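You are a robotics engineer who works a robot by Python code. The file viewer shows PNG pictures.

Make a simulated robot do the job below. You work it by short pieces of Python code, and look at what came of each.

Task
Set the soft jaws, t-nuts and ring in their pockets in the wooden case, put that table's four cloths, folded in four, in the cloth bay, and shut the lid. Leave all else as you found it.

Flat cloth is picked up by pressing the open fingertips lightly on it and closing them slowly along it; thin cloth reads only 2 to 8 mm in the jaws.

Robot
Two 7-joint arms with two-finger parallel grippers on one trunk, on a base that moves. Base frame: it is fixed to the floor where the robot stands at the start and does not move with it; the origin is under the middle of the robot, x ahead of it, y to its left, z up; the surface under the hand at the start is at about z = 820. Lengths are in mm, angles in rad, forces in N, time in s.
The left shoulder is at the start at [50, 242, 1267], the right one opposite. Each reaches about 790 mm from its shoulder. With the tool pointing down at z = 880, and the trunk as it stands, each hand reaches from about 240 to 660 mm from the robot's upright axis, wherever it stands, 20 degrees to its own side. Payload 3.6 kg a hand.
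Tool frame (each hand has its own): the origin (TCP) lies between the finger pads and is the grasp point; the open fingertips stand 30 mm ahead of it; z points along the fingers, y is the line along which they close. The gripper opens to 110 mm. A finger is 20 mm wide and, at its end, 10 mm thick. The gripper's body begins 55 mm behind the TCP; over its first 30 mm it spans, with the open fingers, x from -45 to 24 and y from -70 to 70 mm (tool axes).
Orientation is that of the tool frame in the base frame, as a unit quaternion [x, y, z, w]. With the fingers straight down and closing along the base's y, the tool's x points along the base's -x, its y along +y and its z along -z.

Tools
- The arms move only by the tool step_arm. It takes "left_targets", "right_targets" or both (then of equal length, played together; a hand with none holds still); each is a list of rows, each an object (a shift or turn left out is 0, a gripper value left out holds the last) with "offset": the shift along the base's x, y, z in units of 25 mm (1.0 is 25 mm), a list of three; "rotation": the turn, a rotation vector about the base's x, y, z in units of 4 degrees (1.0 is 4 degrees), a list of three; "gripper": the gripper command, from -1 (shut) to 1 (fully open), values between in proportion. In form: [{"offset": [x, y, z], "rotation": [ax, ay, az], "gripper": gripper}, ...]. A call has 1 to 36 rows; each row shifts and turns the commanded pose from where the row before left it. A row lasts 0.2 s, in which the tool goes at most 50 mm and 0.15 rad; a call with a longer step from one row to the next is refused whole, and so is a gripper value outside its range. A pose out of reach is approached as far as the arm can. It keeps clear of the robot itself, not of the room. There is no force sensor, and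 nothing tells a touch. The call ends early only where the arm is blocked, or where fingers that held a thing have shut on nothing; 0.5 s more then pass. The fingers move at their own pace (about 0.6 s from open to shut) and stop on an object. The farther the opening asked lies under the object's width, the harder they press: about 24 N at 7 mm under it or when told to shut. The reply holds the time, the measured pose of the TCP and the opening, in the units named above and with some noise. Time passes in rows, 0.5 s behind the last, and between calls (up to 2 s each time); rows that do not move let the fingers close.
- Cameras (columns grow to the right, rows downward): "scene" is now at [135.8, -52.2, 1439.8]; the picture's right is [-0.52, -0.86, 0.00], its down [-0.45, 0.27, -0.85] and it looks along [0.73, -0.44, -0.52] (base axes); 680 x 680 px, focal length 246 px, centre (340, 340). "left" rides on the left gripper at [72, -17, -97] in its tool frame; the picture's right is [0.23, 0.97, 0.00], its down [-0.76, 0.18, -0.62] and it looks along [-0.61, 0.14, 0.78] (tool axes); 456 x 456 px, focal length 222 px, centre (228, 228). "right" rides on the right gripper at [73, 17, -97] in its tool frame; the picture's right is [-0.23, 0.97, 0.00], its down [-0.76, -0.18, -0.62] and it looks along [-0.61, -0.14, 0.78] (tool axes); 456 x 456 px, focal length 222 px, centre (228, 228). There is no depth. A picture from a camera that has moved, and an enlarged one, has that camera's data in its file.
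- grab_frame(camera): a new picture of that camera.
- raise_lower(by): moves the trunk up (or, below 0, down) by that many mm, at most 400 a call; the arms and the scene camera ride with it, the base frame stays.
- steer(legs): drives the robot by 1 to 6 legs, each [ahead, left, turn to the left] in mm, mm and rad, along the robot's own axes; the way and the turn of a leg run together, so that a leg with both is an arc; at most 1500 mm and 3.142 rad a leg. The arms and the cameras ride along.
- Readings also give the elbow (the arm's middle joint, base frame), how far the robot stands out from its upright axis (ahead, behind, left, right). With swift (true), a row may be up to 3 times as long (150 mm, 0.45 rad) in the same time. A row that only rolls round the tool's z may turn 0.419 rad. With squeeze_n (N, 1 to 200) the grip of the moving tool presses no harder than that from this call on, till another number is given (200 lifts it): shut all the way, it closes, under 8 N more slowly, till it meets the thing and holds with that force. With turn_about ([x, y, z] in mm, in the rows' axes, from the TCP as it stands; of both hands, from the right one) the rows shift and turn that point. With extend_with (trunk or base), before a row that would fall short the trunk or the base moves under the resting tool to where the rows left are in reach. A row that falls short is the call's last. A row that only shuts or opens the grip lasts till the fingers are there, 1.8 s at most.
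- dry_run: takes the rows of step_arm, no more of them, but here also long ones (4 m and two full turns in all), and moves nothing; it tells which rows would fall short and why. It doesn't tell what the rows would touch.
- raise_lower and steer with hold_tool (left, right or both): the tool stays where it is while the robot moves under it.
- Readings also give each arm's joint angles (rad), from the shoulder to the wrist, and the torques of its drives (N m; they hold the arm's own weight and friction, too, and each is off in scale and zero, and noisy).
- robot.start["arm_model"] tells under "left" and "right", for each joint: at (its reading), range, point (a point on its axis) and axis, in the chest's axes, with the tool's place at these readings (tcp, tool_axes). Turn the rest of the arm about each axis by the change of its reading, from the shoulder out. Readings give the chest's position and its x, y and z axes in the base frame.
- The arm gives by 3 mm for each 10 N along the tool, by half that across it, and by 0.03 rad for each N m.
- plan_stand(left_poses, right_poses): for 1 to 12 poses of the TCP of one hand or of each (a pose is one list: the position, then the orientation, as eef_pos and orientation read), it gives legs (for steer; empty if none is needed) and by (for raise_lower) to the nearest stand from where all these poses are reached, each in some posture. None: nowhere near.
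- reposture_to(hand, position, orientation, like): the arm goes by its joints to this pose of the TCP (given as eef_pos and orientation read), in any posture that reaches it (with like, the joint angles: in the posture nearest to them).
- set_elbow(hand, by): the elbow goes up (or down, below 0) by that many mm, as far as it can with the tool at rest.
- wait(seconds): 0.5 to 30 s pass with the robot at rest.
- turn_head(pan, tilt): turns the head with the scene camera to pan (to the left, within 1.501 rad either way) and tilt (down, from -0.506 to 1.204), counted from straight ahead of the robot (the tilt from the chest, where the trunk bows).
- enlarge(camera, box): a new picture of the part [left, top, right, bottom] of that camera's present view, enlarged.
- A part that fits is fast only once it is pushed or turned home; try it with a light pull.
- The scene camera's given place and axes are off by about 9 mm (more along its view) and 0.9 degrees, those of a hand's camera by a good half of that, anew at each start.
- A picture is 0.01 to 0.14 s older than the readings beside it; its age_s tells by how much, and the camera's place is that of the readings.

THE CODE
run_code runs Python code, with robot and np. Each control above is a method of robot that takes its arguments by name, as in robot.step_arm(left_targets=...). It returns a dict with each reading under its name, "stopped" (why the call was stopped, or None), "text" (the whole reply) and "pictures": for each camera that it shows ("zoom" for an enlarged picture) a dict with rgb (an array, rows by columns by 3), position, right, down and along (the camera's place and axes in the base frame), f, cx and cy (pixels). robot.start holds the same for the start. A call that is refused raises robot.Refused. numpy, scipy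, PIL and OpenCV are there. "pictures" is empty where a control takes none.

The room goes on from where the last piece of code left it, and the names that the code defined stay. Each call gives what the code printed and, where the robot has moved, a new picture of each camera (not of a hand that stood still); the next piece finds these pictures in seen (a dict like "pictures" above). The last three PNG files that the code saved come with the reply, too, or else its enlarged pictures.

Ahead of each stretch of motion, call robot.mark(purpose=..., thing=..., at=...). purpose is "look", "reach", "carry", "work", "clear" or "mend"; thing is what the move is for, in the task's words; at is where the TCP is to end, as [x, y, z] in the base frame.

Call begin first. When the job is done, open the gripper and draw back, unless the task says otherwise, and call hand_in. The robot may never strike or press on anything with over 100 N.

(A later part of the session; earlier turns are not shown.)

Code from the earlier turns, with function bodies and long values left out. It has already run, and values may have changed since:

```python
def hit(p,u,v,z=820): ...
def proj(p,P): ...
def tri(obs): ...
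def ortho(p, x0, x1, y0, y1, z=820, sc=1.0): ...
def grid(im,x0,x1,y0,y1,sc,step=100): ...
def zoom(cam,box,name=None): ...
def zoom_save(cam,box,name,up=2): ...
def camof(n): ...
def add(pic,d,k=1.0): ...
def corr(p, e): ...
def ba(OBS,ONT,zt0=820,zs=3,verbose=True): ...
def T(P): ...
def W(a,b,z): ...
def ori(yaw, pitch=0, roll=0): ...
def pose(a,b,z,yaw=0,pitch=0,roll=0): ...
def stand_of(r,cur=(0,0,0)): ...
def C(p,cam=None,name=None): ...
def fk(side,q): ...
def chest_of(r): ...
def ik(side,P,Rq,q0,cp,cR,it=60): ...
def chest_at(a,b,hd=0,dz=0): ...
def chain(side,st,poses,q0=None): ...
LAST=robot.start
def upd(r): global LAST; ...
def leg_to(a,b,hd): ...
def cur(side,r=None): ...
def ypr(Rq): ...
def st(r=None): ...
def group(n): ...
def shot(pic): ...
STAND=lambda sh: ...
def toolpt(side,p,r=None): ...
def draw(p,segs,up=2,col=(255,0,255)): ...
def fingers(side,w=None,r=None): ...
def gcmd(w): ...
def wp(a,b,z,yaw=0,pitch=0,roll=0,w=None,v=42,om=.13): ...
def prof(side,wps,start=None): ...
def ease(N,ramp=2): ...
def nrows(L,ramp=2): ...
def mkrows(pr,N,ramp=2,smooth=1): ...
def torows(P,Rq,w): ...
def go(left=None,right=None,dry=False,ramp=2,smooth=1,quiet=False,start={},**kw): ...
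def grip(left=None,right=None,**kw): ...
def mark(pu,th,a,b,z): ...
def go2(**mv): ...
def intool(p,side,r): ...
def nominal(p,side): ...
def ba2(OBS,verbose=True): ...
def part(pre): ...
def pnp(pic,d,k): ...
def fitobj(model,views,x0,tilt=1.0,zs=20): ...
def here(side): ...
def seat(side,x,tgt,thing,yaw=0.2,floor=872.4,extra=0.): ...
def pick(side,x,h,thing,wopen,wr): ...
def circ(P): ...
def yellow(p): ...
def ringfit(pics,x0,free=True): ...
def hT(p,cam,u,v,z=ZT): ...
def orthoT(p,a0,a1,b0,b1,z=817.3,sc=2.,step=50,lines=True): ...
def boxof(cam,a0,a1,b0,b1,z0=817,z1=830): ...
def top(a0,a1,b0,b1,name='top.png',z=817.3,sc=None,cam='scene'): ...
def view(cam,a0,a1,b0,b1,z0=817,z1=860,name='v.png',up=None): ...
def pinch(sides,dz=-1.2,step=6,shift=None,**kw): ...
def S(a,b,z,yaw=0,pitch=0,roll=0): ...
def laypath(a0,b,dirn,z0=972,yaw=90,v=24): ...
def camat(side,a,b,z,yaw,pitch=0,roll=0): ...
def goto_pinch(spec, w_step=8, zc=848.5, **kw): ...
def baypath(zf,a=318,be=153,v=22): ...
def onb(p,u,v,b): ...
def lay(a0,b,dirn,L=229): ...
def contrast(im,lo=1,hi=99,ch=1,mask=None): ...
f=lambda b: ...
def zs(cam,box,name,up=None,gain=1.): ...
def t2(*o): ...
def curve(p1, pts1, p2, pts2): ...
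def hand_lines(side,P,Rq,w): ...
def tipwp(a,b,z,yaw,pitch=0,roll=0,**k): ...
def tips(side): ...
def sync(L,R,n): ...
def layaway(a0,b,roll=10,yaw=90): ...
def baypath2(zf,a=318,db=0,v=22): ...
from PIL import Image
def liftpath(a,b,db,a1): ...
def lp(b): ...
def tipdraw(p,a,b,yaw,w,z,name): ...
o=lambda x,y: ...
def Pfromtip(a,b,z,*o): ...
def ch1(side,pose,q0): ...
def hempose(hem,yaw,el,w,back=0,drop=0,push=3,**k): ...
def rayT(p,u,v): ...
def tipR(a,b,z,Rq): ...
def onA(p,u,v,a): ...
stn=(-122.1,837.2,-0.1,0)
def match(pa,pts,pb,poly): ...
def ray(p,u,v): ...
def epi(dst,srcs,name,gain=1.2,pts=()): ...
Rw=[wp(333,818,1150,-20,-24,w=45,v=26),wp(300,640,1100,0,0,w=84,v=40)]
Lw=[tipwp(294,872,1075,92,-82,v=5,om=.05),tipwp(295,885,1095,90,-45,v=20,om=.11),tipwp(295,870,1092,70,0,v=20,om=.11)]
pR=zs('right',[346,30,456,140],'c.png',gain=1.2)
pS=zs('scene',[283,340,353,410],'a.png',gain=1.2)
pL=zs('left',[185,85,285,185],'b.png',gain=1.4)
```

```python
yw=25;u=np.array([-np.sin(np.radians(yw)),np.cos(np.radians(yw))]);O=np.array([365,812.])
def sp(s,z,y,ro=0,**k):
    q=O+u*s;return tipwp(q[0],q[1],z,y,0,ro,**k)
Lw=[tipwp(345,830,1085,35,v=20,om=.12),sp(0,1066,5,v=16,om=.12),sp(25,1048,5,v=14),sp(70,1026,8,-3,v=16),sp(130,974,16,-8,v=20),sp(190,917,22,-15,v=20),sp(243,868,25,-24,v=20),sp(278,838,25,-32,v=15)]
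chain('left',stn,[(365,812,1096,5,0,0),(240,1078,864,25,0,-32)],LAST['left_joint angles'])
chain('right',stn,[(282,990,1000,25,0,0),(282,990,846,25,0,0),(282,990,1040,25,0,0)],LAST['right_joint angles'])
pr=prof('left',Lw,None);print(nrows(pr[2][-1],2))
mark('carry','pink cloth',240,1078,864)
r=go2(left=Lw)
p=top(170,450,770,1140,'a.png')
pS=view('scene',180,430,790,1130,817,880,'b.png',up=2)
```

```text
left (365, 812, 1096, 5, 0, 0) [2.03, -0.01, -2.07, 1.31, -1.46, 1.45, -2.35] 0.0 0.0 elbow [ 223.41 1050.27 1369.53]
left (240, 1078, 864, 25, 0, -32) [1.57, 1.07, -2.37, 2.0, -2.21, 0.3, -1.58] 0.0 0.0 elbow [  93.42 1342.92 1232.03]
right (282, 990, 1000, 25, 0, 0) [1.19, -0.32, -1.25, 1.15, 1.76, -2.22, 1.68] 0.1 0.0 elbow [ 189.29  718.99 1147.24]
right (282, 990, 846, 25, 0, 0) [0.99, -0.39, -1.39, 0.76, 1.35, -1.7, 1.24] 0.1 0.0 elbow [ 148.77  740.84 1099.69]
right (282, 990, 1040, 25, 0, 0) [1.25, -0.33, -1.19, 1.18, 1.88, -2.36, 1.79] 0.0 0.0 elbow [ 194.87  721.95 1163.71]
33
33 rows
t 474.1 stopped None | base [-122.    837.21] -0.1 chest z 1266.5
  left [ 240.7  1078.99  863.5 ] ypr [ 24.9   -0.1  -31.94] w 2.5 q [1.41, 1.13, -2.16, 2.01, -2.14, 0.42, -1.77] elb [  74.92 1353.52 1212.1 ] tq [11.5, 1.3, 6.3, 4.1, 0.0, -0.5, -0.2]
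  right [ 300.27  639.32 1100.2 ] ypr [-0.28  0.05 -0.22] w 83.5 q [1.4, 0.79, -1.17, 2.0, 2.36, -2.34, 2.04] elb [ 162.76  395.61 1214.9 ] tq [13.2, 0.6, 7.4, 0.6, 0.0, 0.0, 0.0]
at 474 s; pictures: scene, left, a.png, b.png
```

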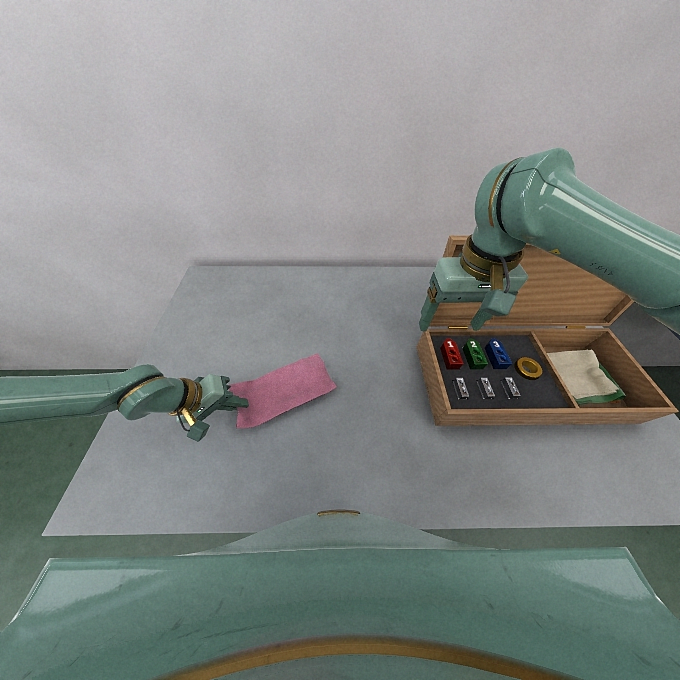

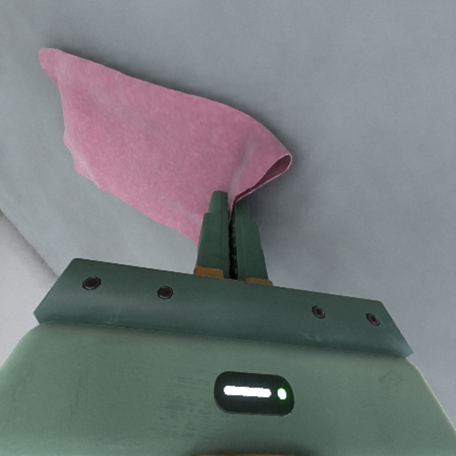

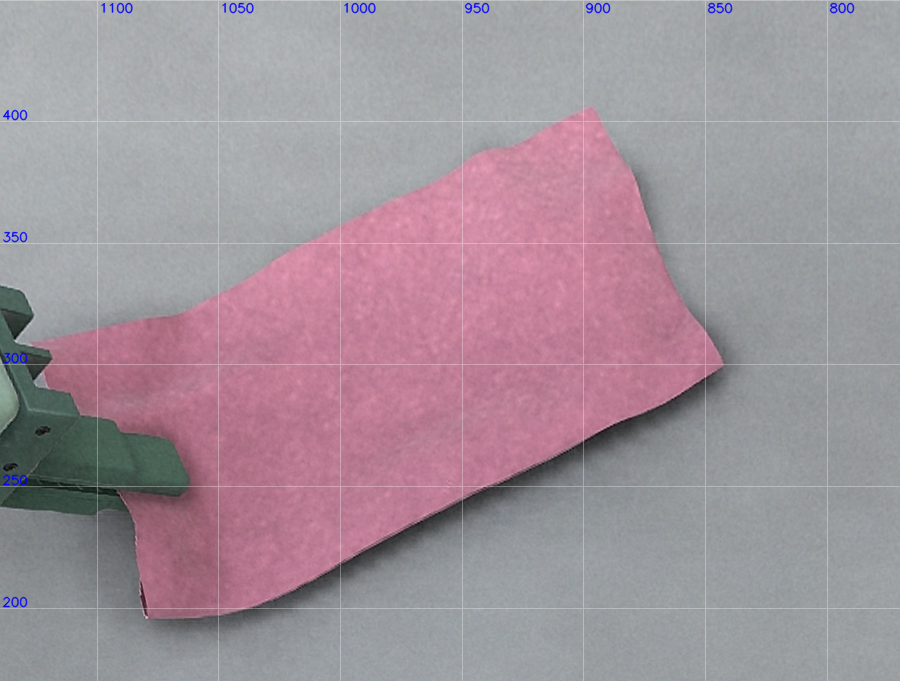

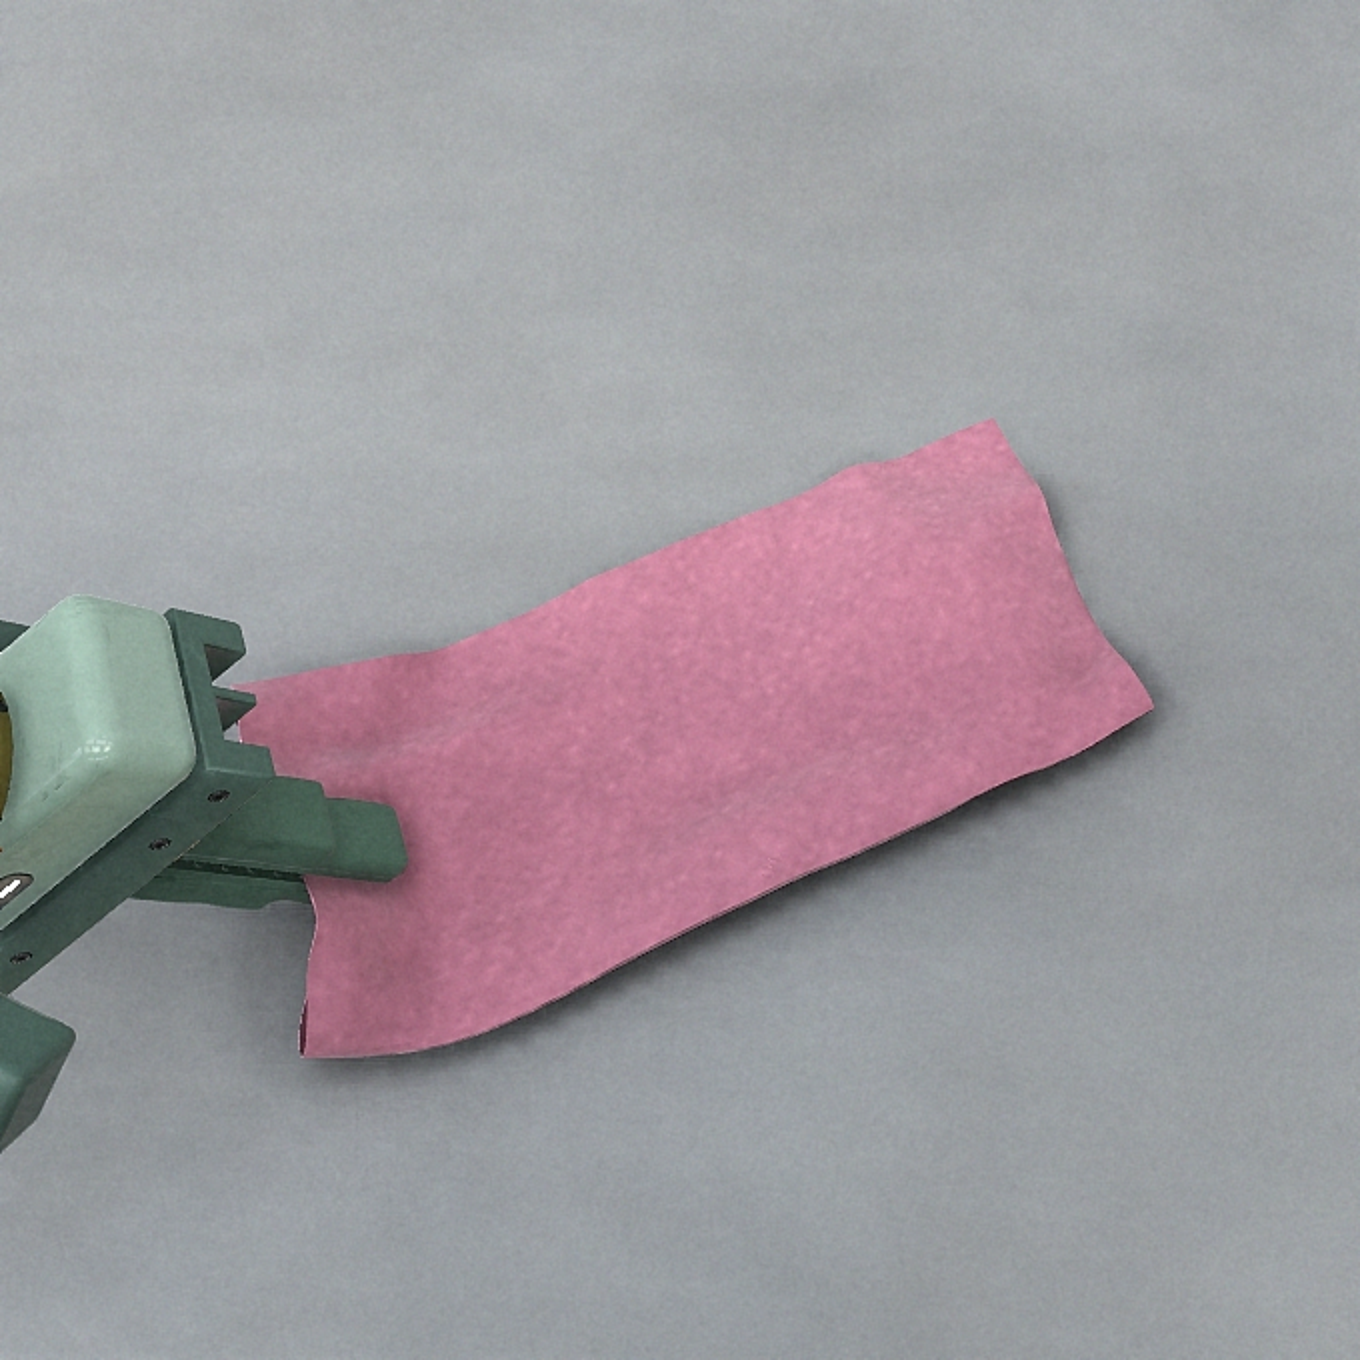

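```python
pS=view('scene',280,420,820,960,817,840,'a.png',up=2)
pR=zs('right',[346,40,456,150],'c.png',gain=1.2)
pL=zs('left',[25,35,205,215],'b.png',gain=1.3)
```

```text
at 474 s; pictures: a.png, c.png, b.png
```

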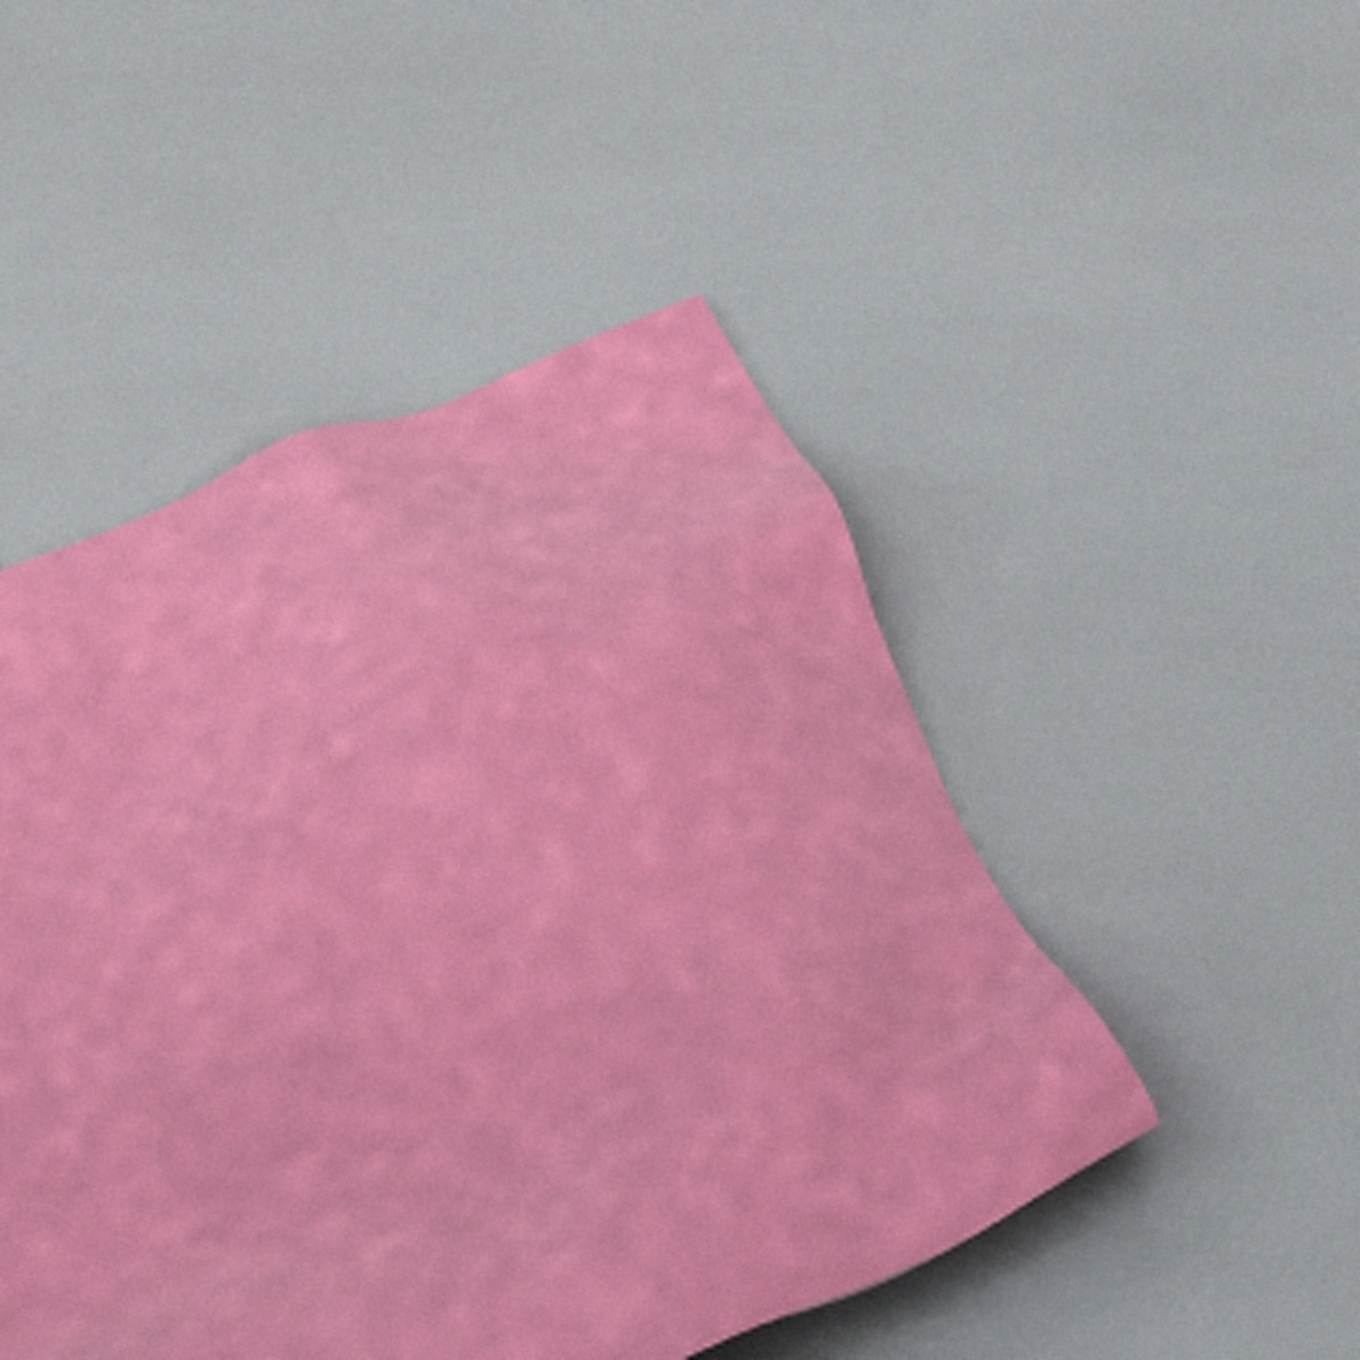

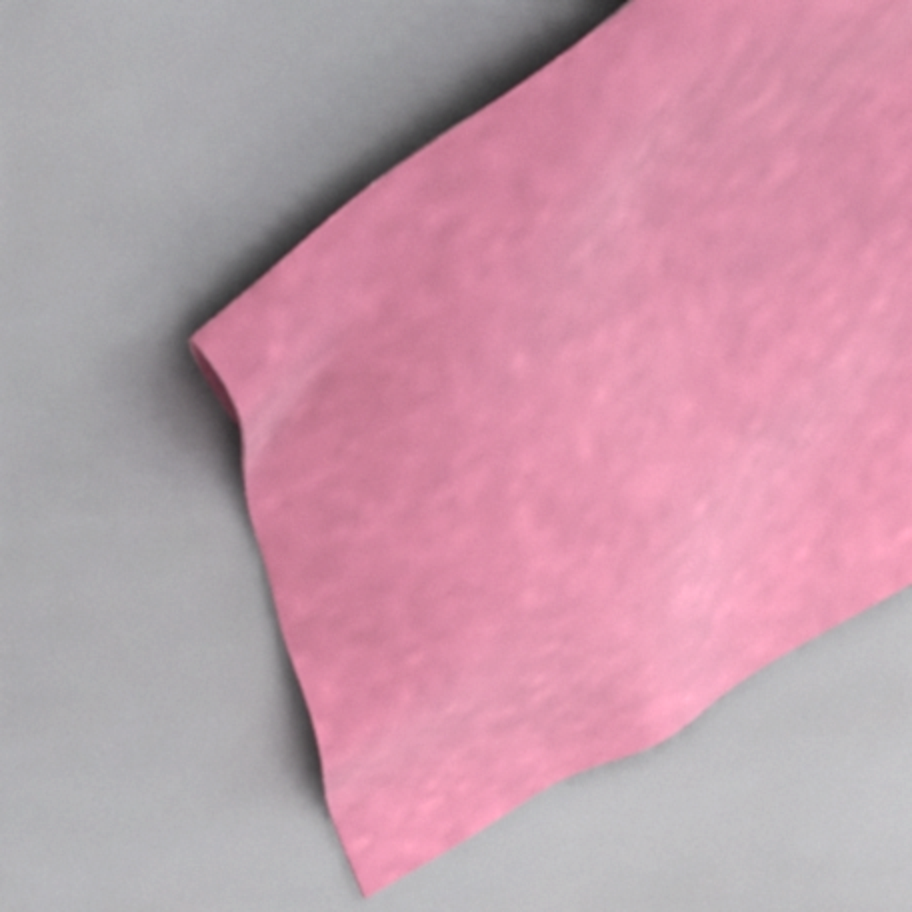

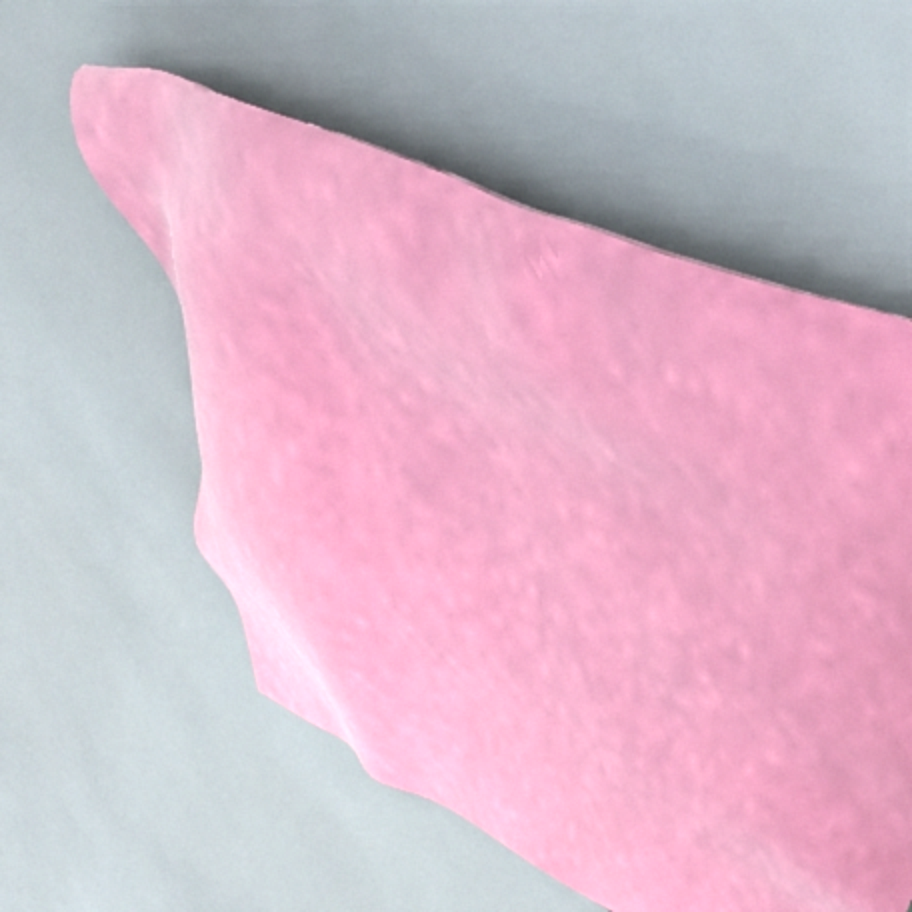

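```python
chain('right',stn,[(345,760,980,40,18,0),(380,820,882,78,36,0)],LAST['right_joint angles'])
mark('look','pink cloth',380,820,882)
r=go2(right=[wp(345,755,985,42,18,w=84,om=.15),wp(380,820,882,78,36,w=84,v=34,om=.15)])
pR=view('right',290,420,835,950,817,835,'c.png',up=2)
```

```text
right (345, 760, 980, 40, 18, 0) [0.83, 0.38, -0.88, 1.85, 1.47, -2.08, 1.02] 0.0 0.0 elbow [ 143.9   499.23 1062.1 ]
right (380, 820, 882, 78, 36, 0) [0.7, 0.24, -0.78, 1.37, 1.39, -1.42, -0.33] 0.0 0.0 elbow [ 121.78  541.83 1027.39]
12 rows
t 477.2 stopped None | base [-122.    837.21] -0.1 chest z 1266.0
  left [ 240.58 1078.5   863.5 ] ypr [ 24.9   -0.09 -31.79] w 2.5 q [1.41, 1.13, -2.16, 2.02, -2.15, 0.42, -1.76] elb [  74.92 1353.52 1212.1 ] tq [11.8, 2.0, 5.8, 3.8, 0.2, -0.6, -0.3]
  right [379.48 820.08 881.8 ] ypr [78.23 35.91  0.53] w 83.5 q [0.68, 0.22, -0.73, 1.39, 1.39, -1.48, -0.33] elb [ 118.9   548.27 1019.9 ] tq [13.4, -2.1, 4.2, 4.9, 0.4, 0.4, -0.0]
at 477 s; pictures: scene, right, c.png
```

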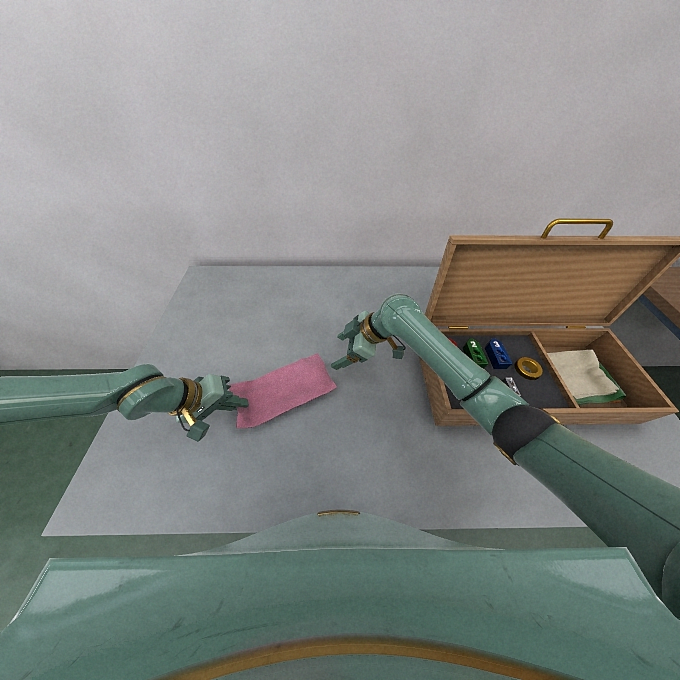

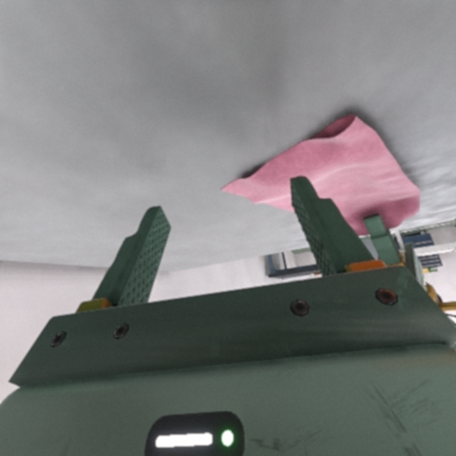

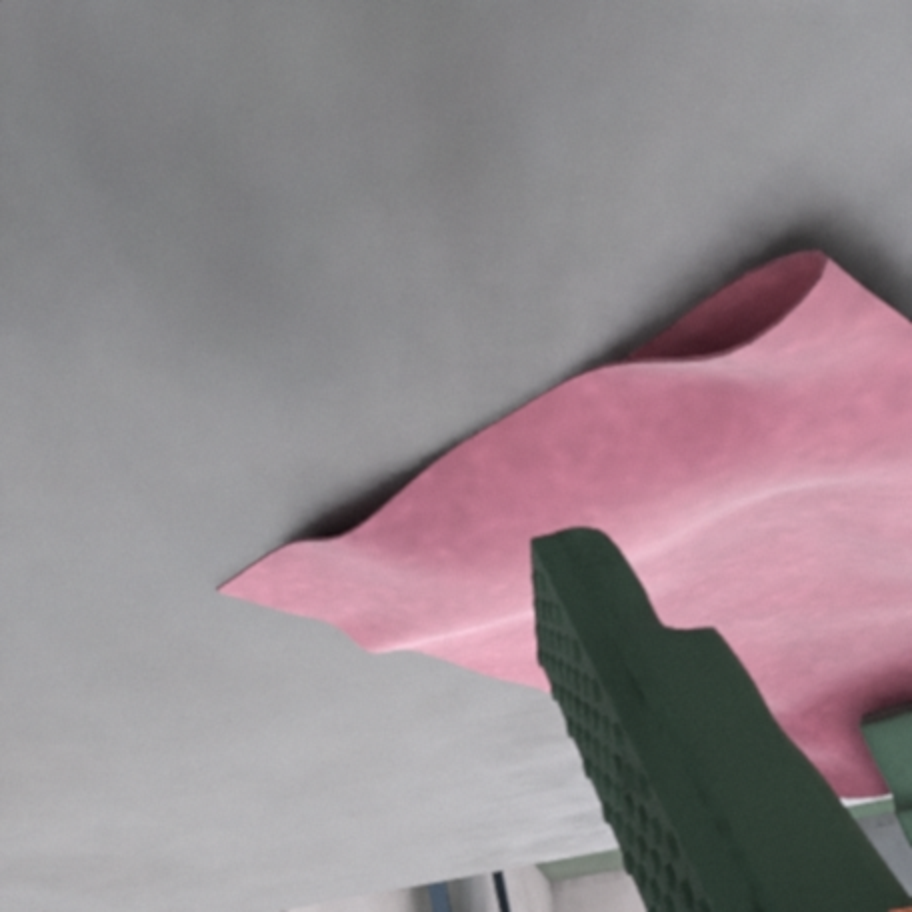

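```python
pR=C(zoom('right',[215,140,295,220]),'right')
im=np.clip(255*(pR['rgb']/255.)**.55,0,255).astype(np.uint8)
Image.fromarray(im[::-1,::-1]).resize((1100,1100),Image.BICUBIC).save('c.png')
pR2=C(zoom('right',[215,75,425,285]),'right')
Image.fromarray(np.clip(255*(pR2['rgb'][::-1,::-1]/255.)**.8,0,255).astype(np.uint8)).resize((1200,1200),Image.BICUBIC).save('b.png')
pS=view('scene',280,420,820,960,817,840,'a.png',up=2)
pR3=view('right',290,420,835,950,817,835,'d.png',up=2)
print('corner',t2((pS,703,295),(pR3,217,590)),'short bump',t2((pS,838,500),(pR3,340,537)),'long bump',t2((pS,305,432),(pR3,375,652)),'fold',t2((pS,1158,1122),(pR3,827,258)))
print('lower hem',[np.round(T(hit(pR3,u/2,v/2,819))[:2]).tolist() for u,v in[(790,253),(740,275),(690,312),(628,355)]])
print('upper hem', match(pR3,[(760,335),(700,358),(628,361),(560,385),(440,458),(340,537),(290,542)],pS,[(1158,1122),(1080,990),(985,865),(905,690),(838,500),(775,415),(703,295)]).shape)
import os;os.remove('d.png')
```

```text
corner (array([407.61, 896.53, 814.32]), array([0.6, 0.6])) short bump (array([375.07, 879.23, 820.72]), array([0.9, 0.9])) long bump (array([384.62, 941.15, 820.56]), array([0.9, 0.9])) fold (array([296.11, 842.38, 823.46]), array([1., 1.]))
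lower hem [[299.0, 844.0], [305.0, 845.0], [311.0, 849.0], [320.0, 854.0]]
(760, 335) [1112. 1045.] [304.2 847.7 827.3] [0.1 0.1]
(700, 358) [1080.  990.] [311.5 851.2 825.6] [0.1 0.1]
(628, 361) [1044.  943.] [320.3 855.3 819.5] [0.1 0.1]
(560, 385) [995. 878.] [330.2 860.9 815.9] [0.1 0.1]
(440, 458) [911. 702.] [352.2 870.7 816. ] [0.1 0.1]
(340, 537) [843. 513.] [374.3 878.8 820.5] [0.1 0.1]
(290, 542) [805. 456.] [385.4 883.6 815.4] [0.1 0.1]
upper hem (7, 3)
at 477 s; pictures: c.png, b.png, a.png
```

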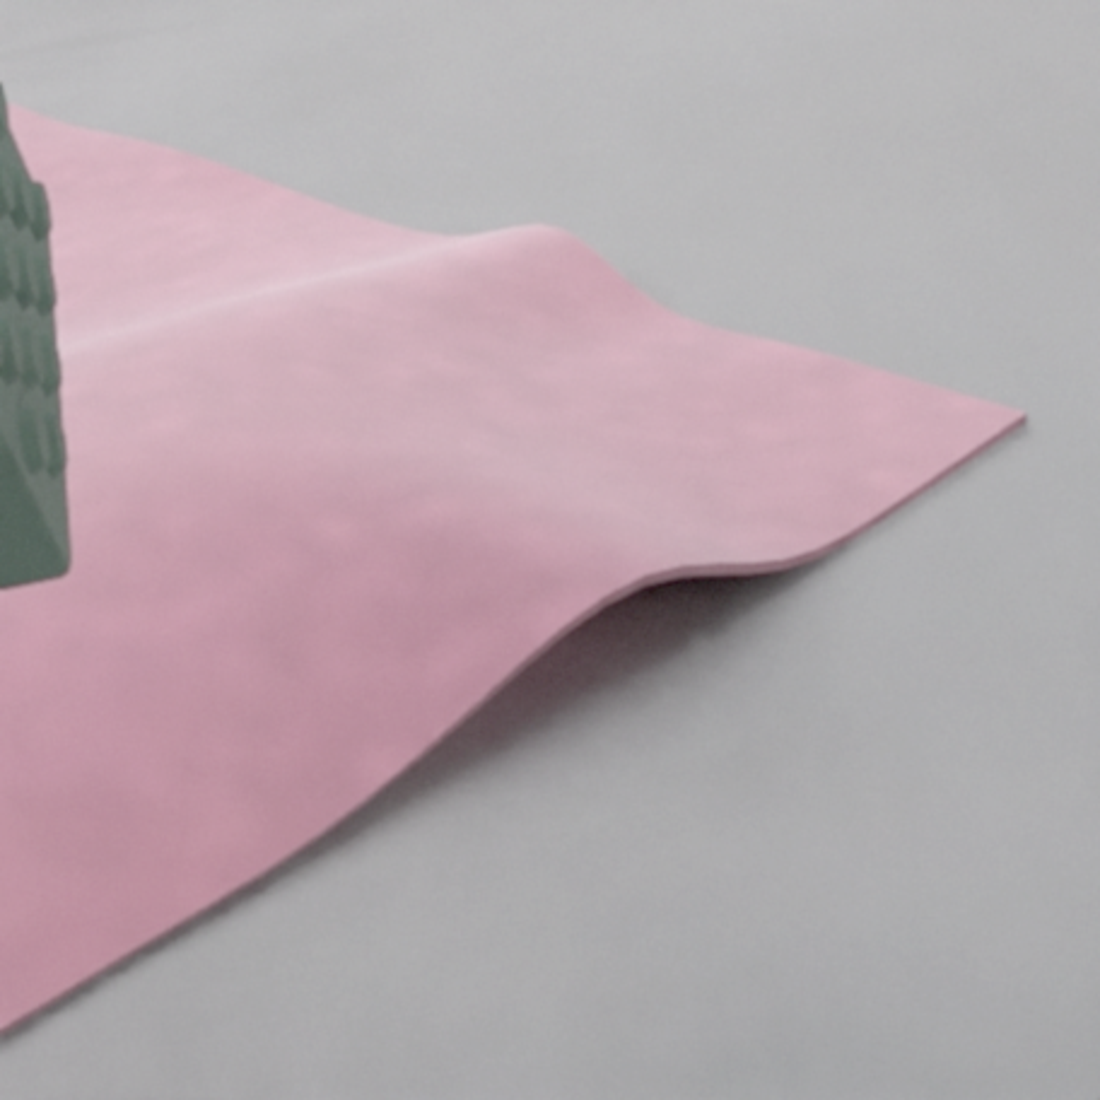

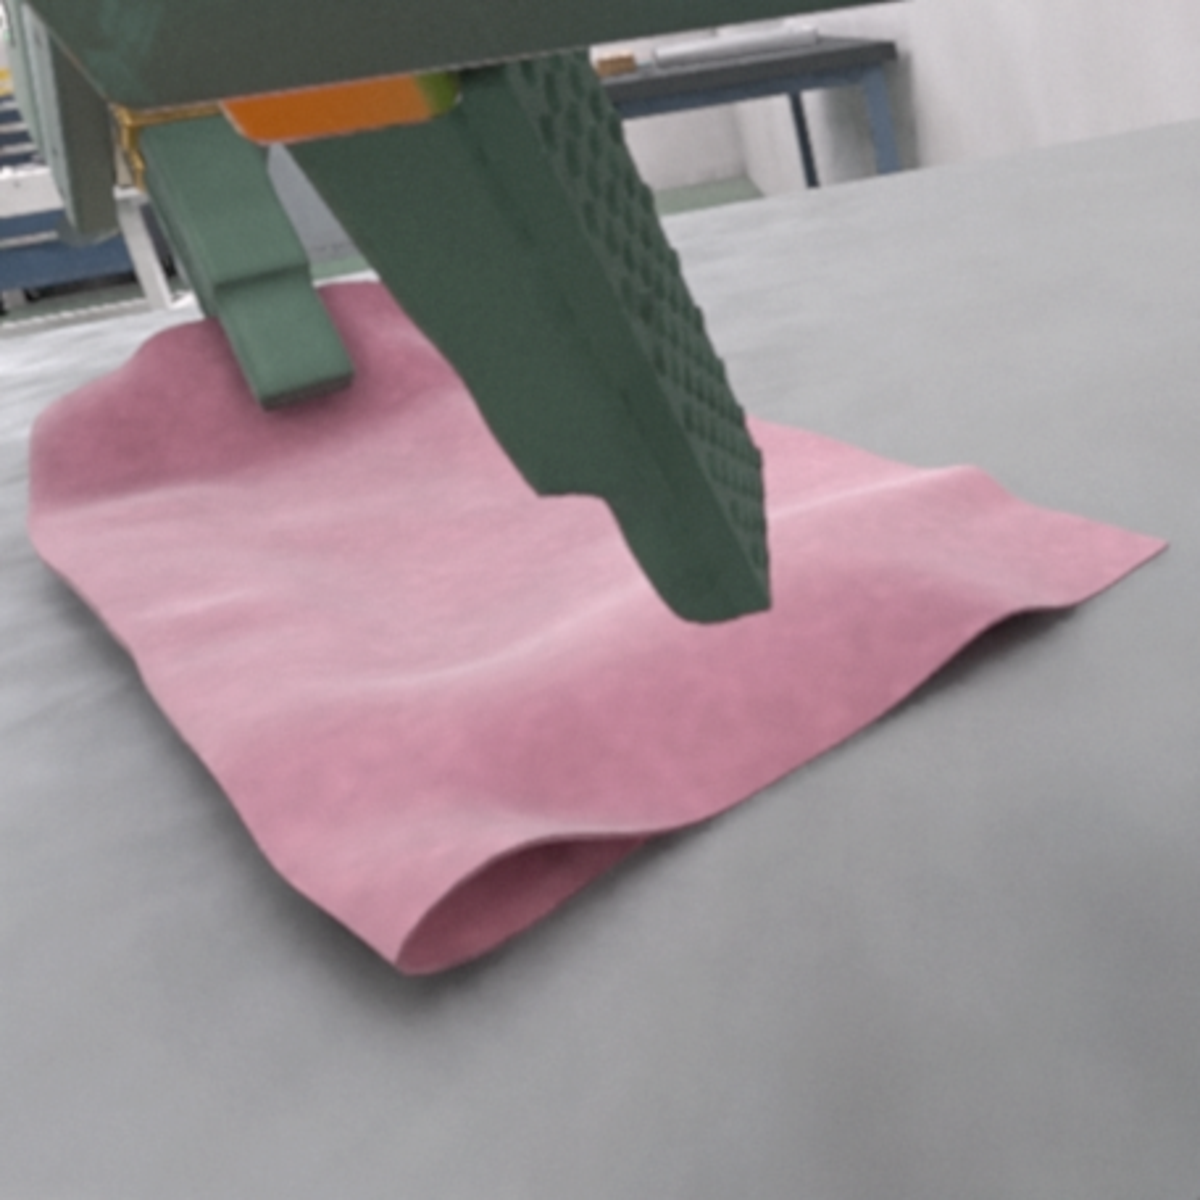

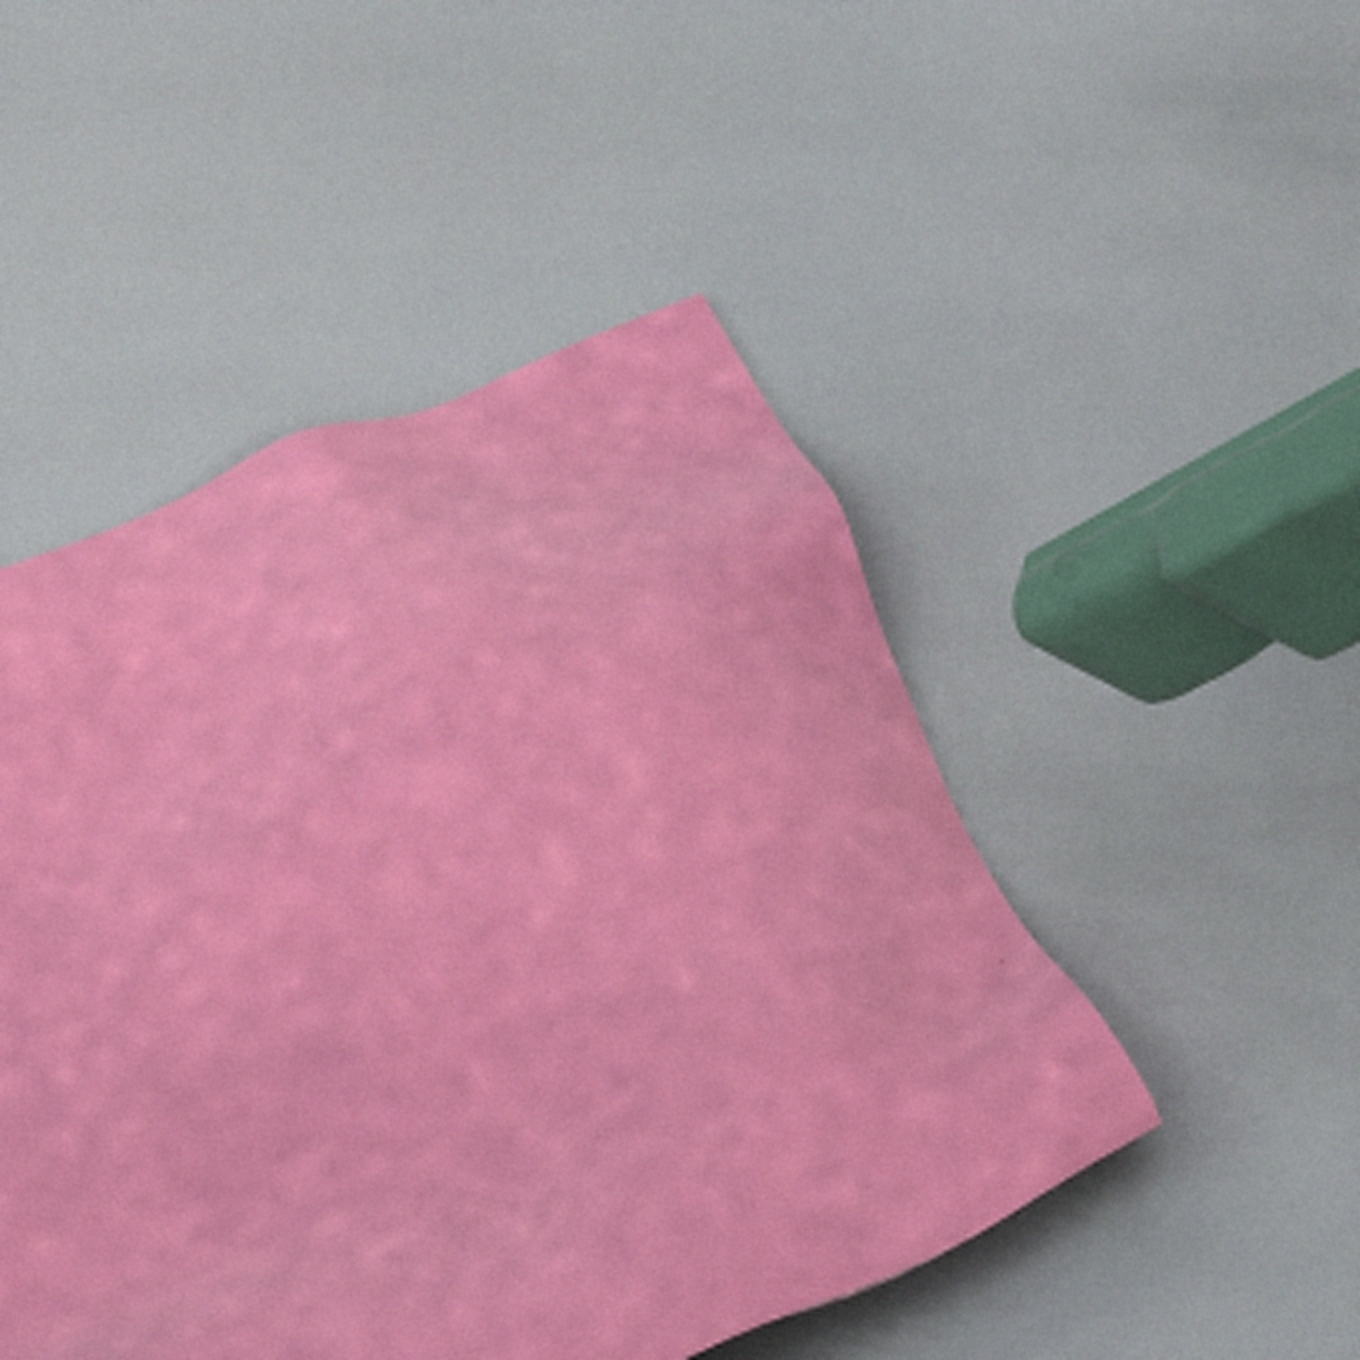

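```python
t0=tips('left');print(t0)
def dr(d,y): return t0[:2]+d*np.array([-np.sin(np.radians(y)),np.cos(np.radians(y))])
q1=dr(75,42)
mark('mend','pink cloth',q1[0]-10,q1[1]+12,864)
r=go2(left=[tipwp(q1[0],q1[1],838,38,0,-32,v=14)],ramp=1)
p=top(130,430,830,1200,'a.png')
pR2=C(zoom('right',[235,115,425,305]),'right')
Image.fromarray(np.clip(255*(pR2['rgb'][::-1,::-1]/255.)**.8,0,255).astype(np.uint8)).resize((1200,1200),Image.BICUBIC).save('b.png')
pS=view('scene',230,400,870,1040,817,840,'c.png',up=2)
```

```text
[ 247.2  1064.15  838.  ]
7 rows
t 479.0 stopped None | base [-122.    837.21] -0.1 chest z 1266.0
  left [ 187.33 1132.1   863.9 ] ypr [ 38.     0.13 -31.76] w 2.5 q [1.19, 1.4, -2.03, 2.16, -2.56, 0.42, -1.4] elb [  -5.22 1383.93 1218.  ] tq [8.2, 3.8, 4.5, 4.4, 0.1, -0.4, -0.2]
  right [379.74 819.97 881.7 ] ypr [78.08 35.84  0.47] w 83.5 q [0.68, 0.22, -0.73, 1.39, 1.39, -1.48, -0.33] elb [ 118.9   548.27 1019.9 ] tq [13.3, -1.8, 4.2, 5.2, 0.3, 0.5, 0.0]
at 479 s; pictures: scene, left, a.png, b.png, c.png
```

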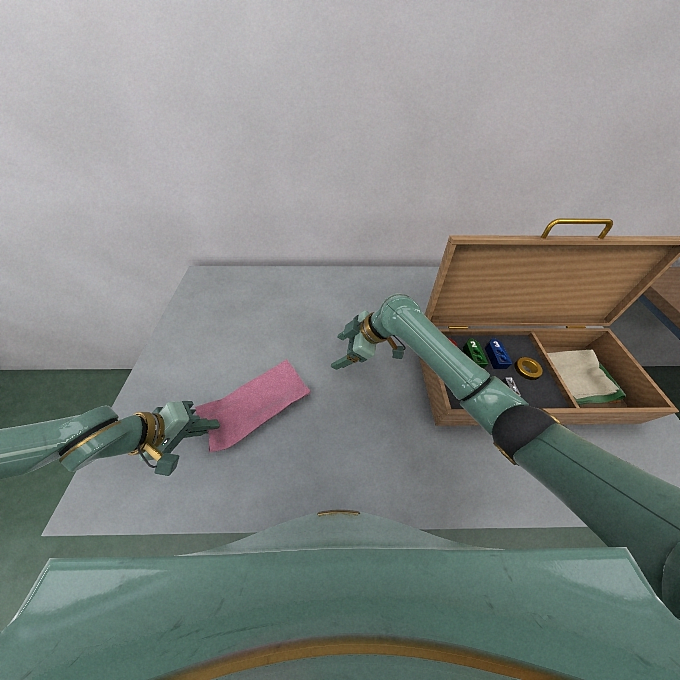

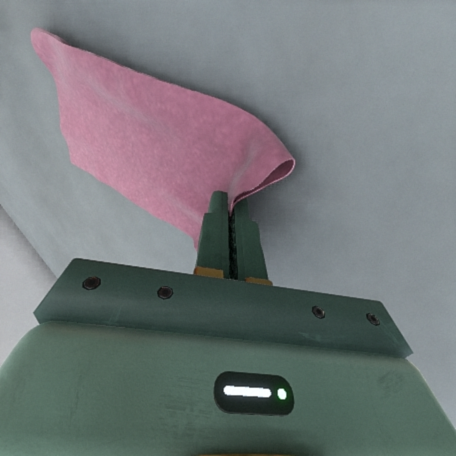

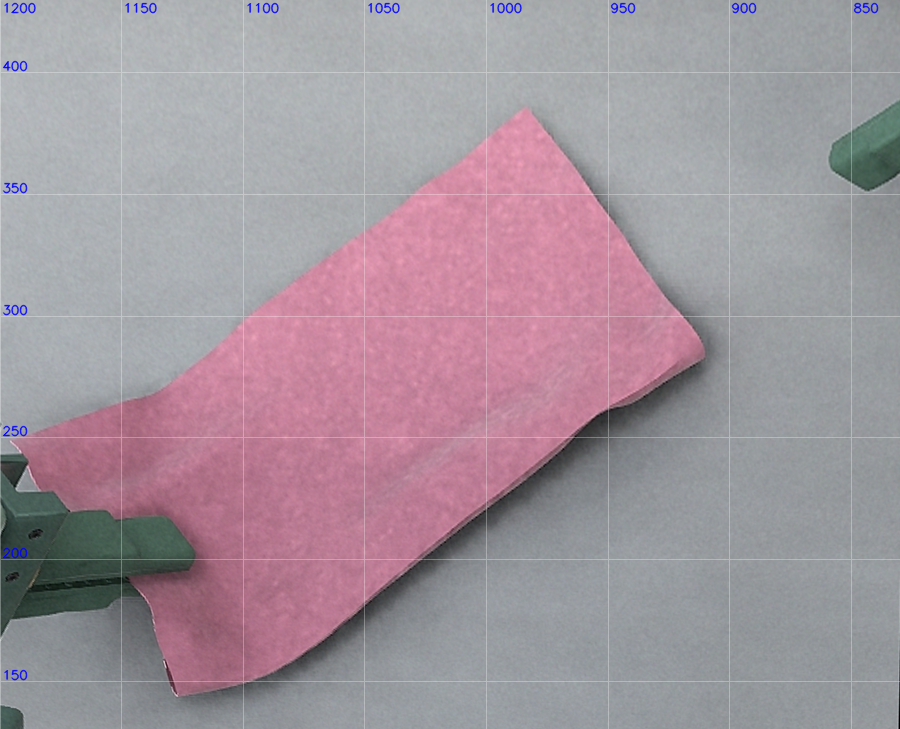

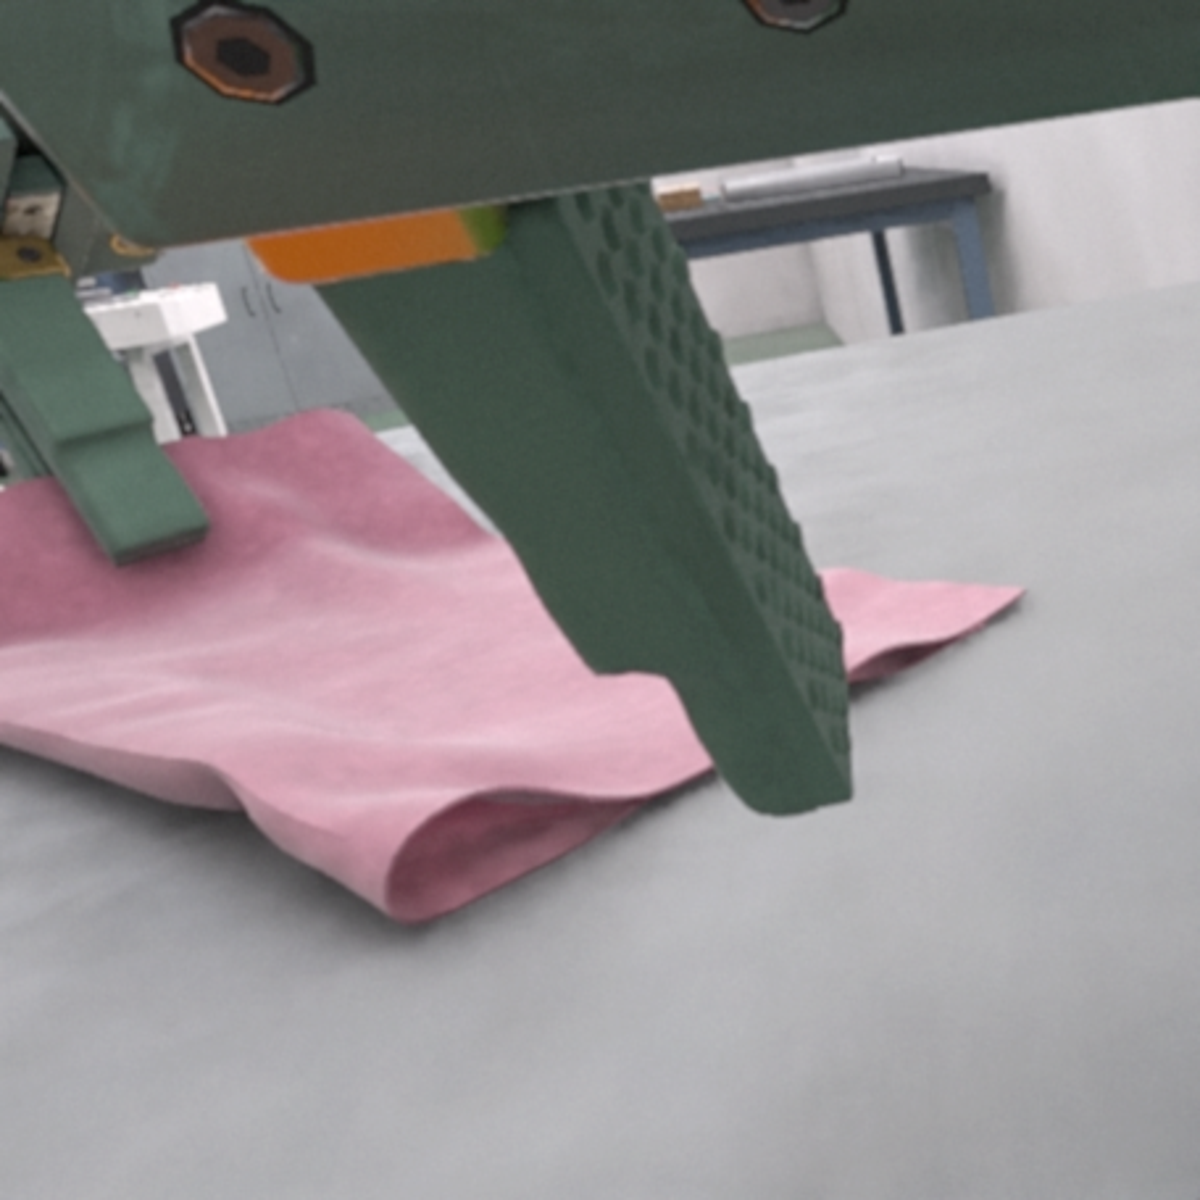

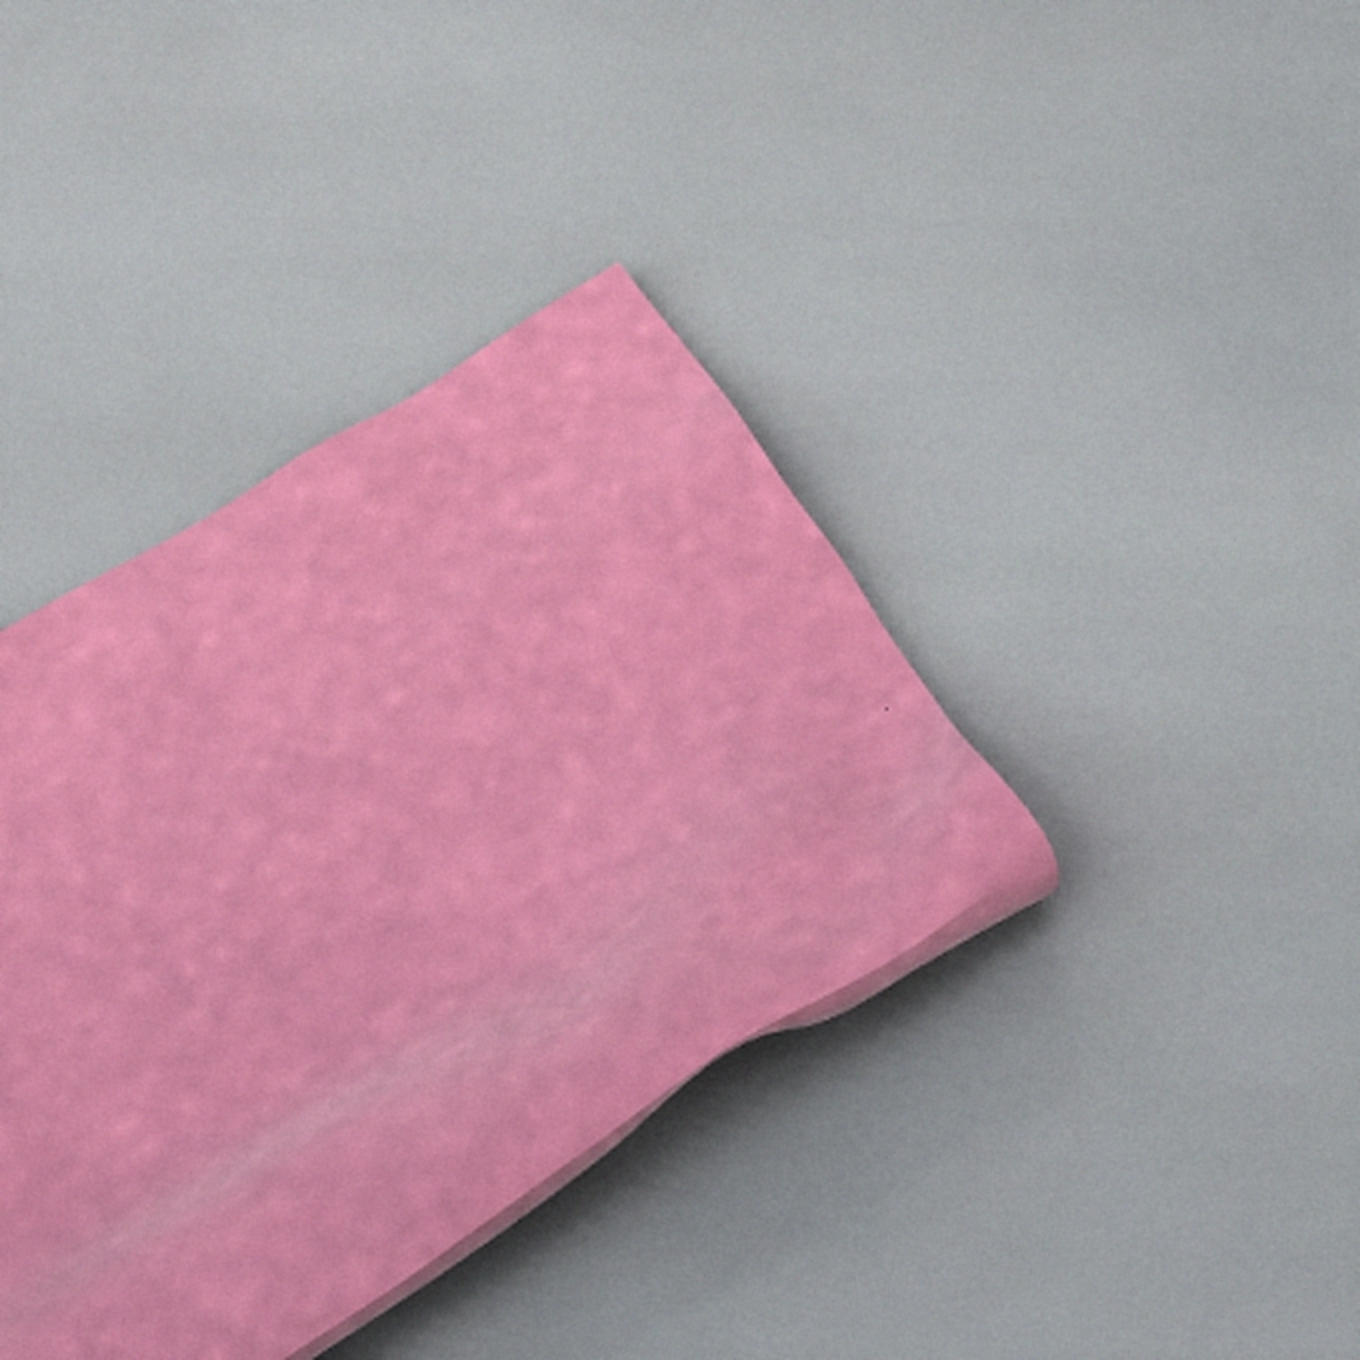

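```python
pR=C(zoom('right',[255,180,305,230]),'right')
Image.fromarray(np.clip(255*(pR['rgb'][::-1,::-1]/255.)**.6,0,255).astype(np.uint8)).resize((1100,1100),Image.BICUBIC).save('c.png')
pL=zs('left',[178,110,318,250],'b.png',gain=1.3)
```

```text
at 479 s; pictures: c.png, b.png
```

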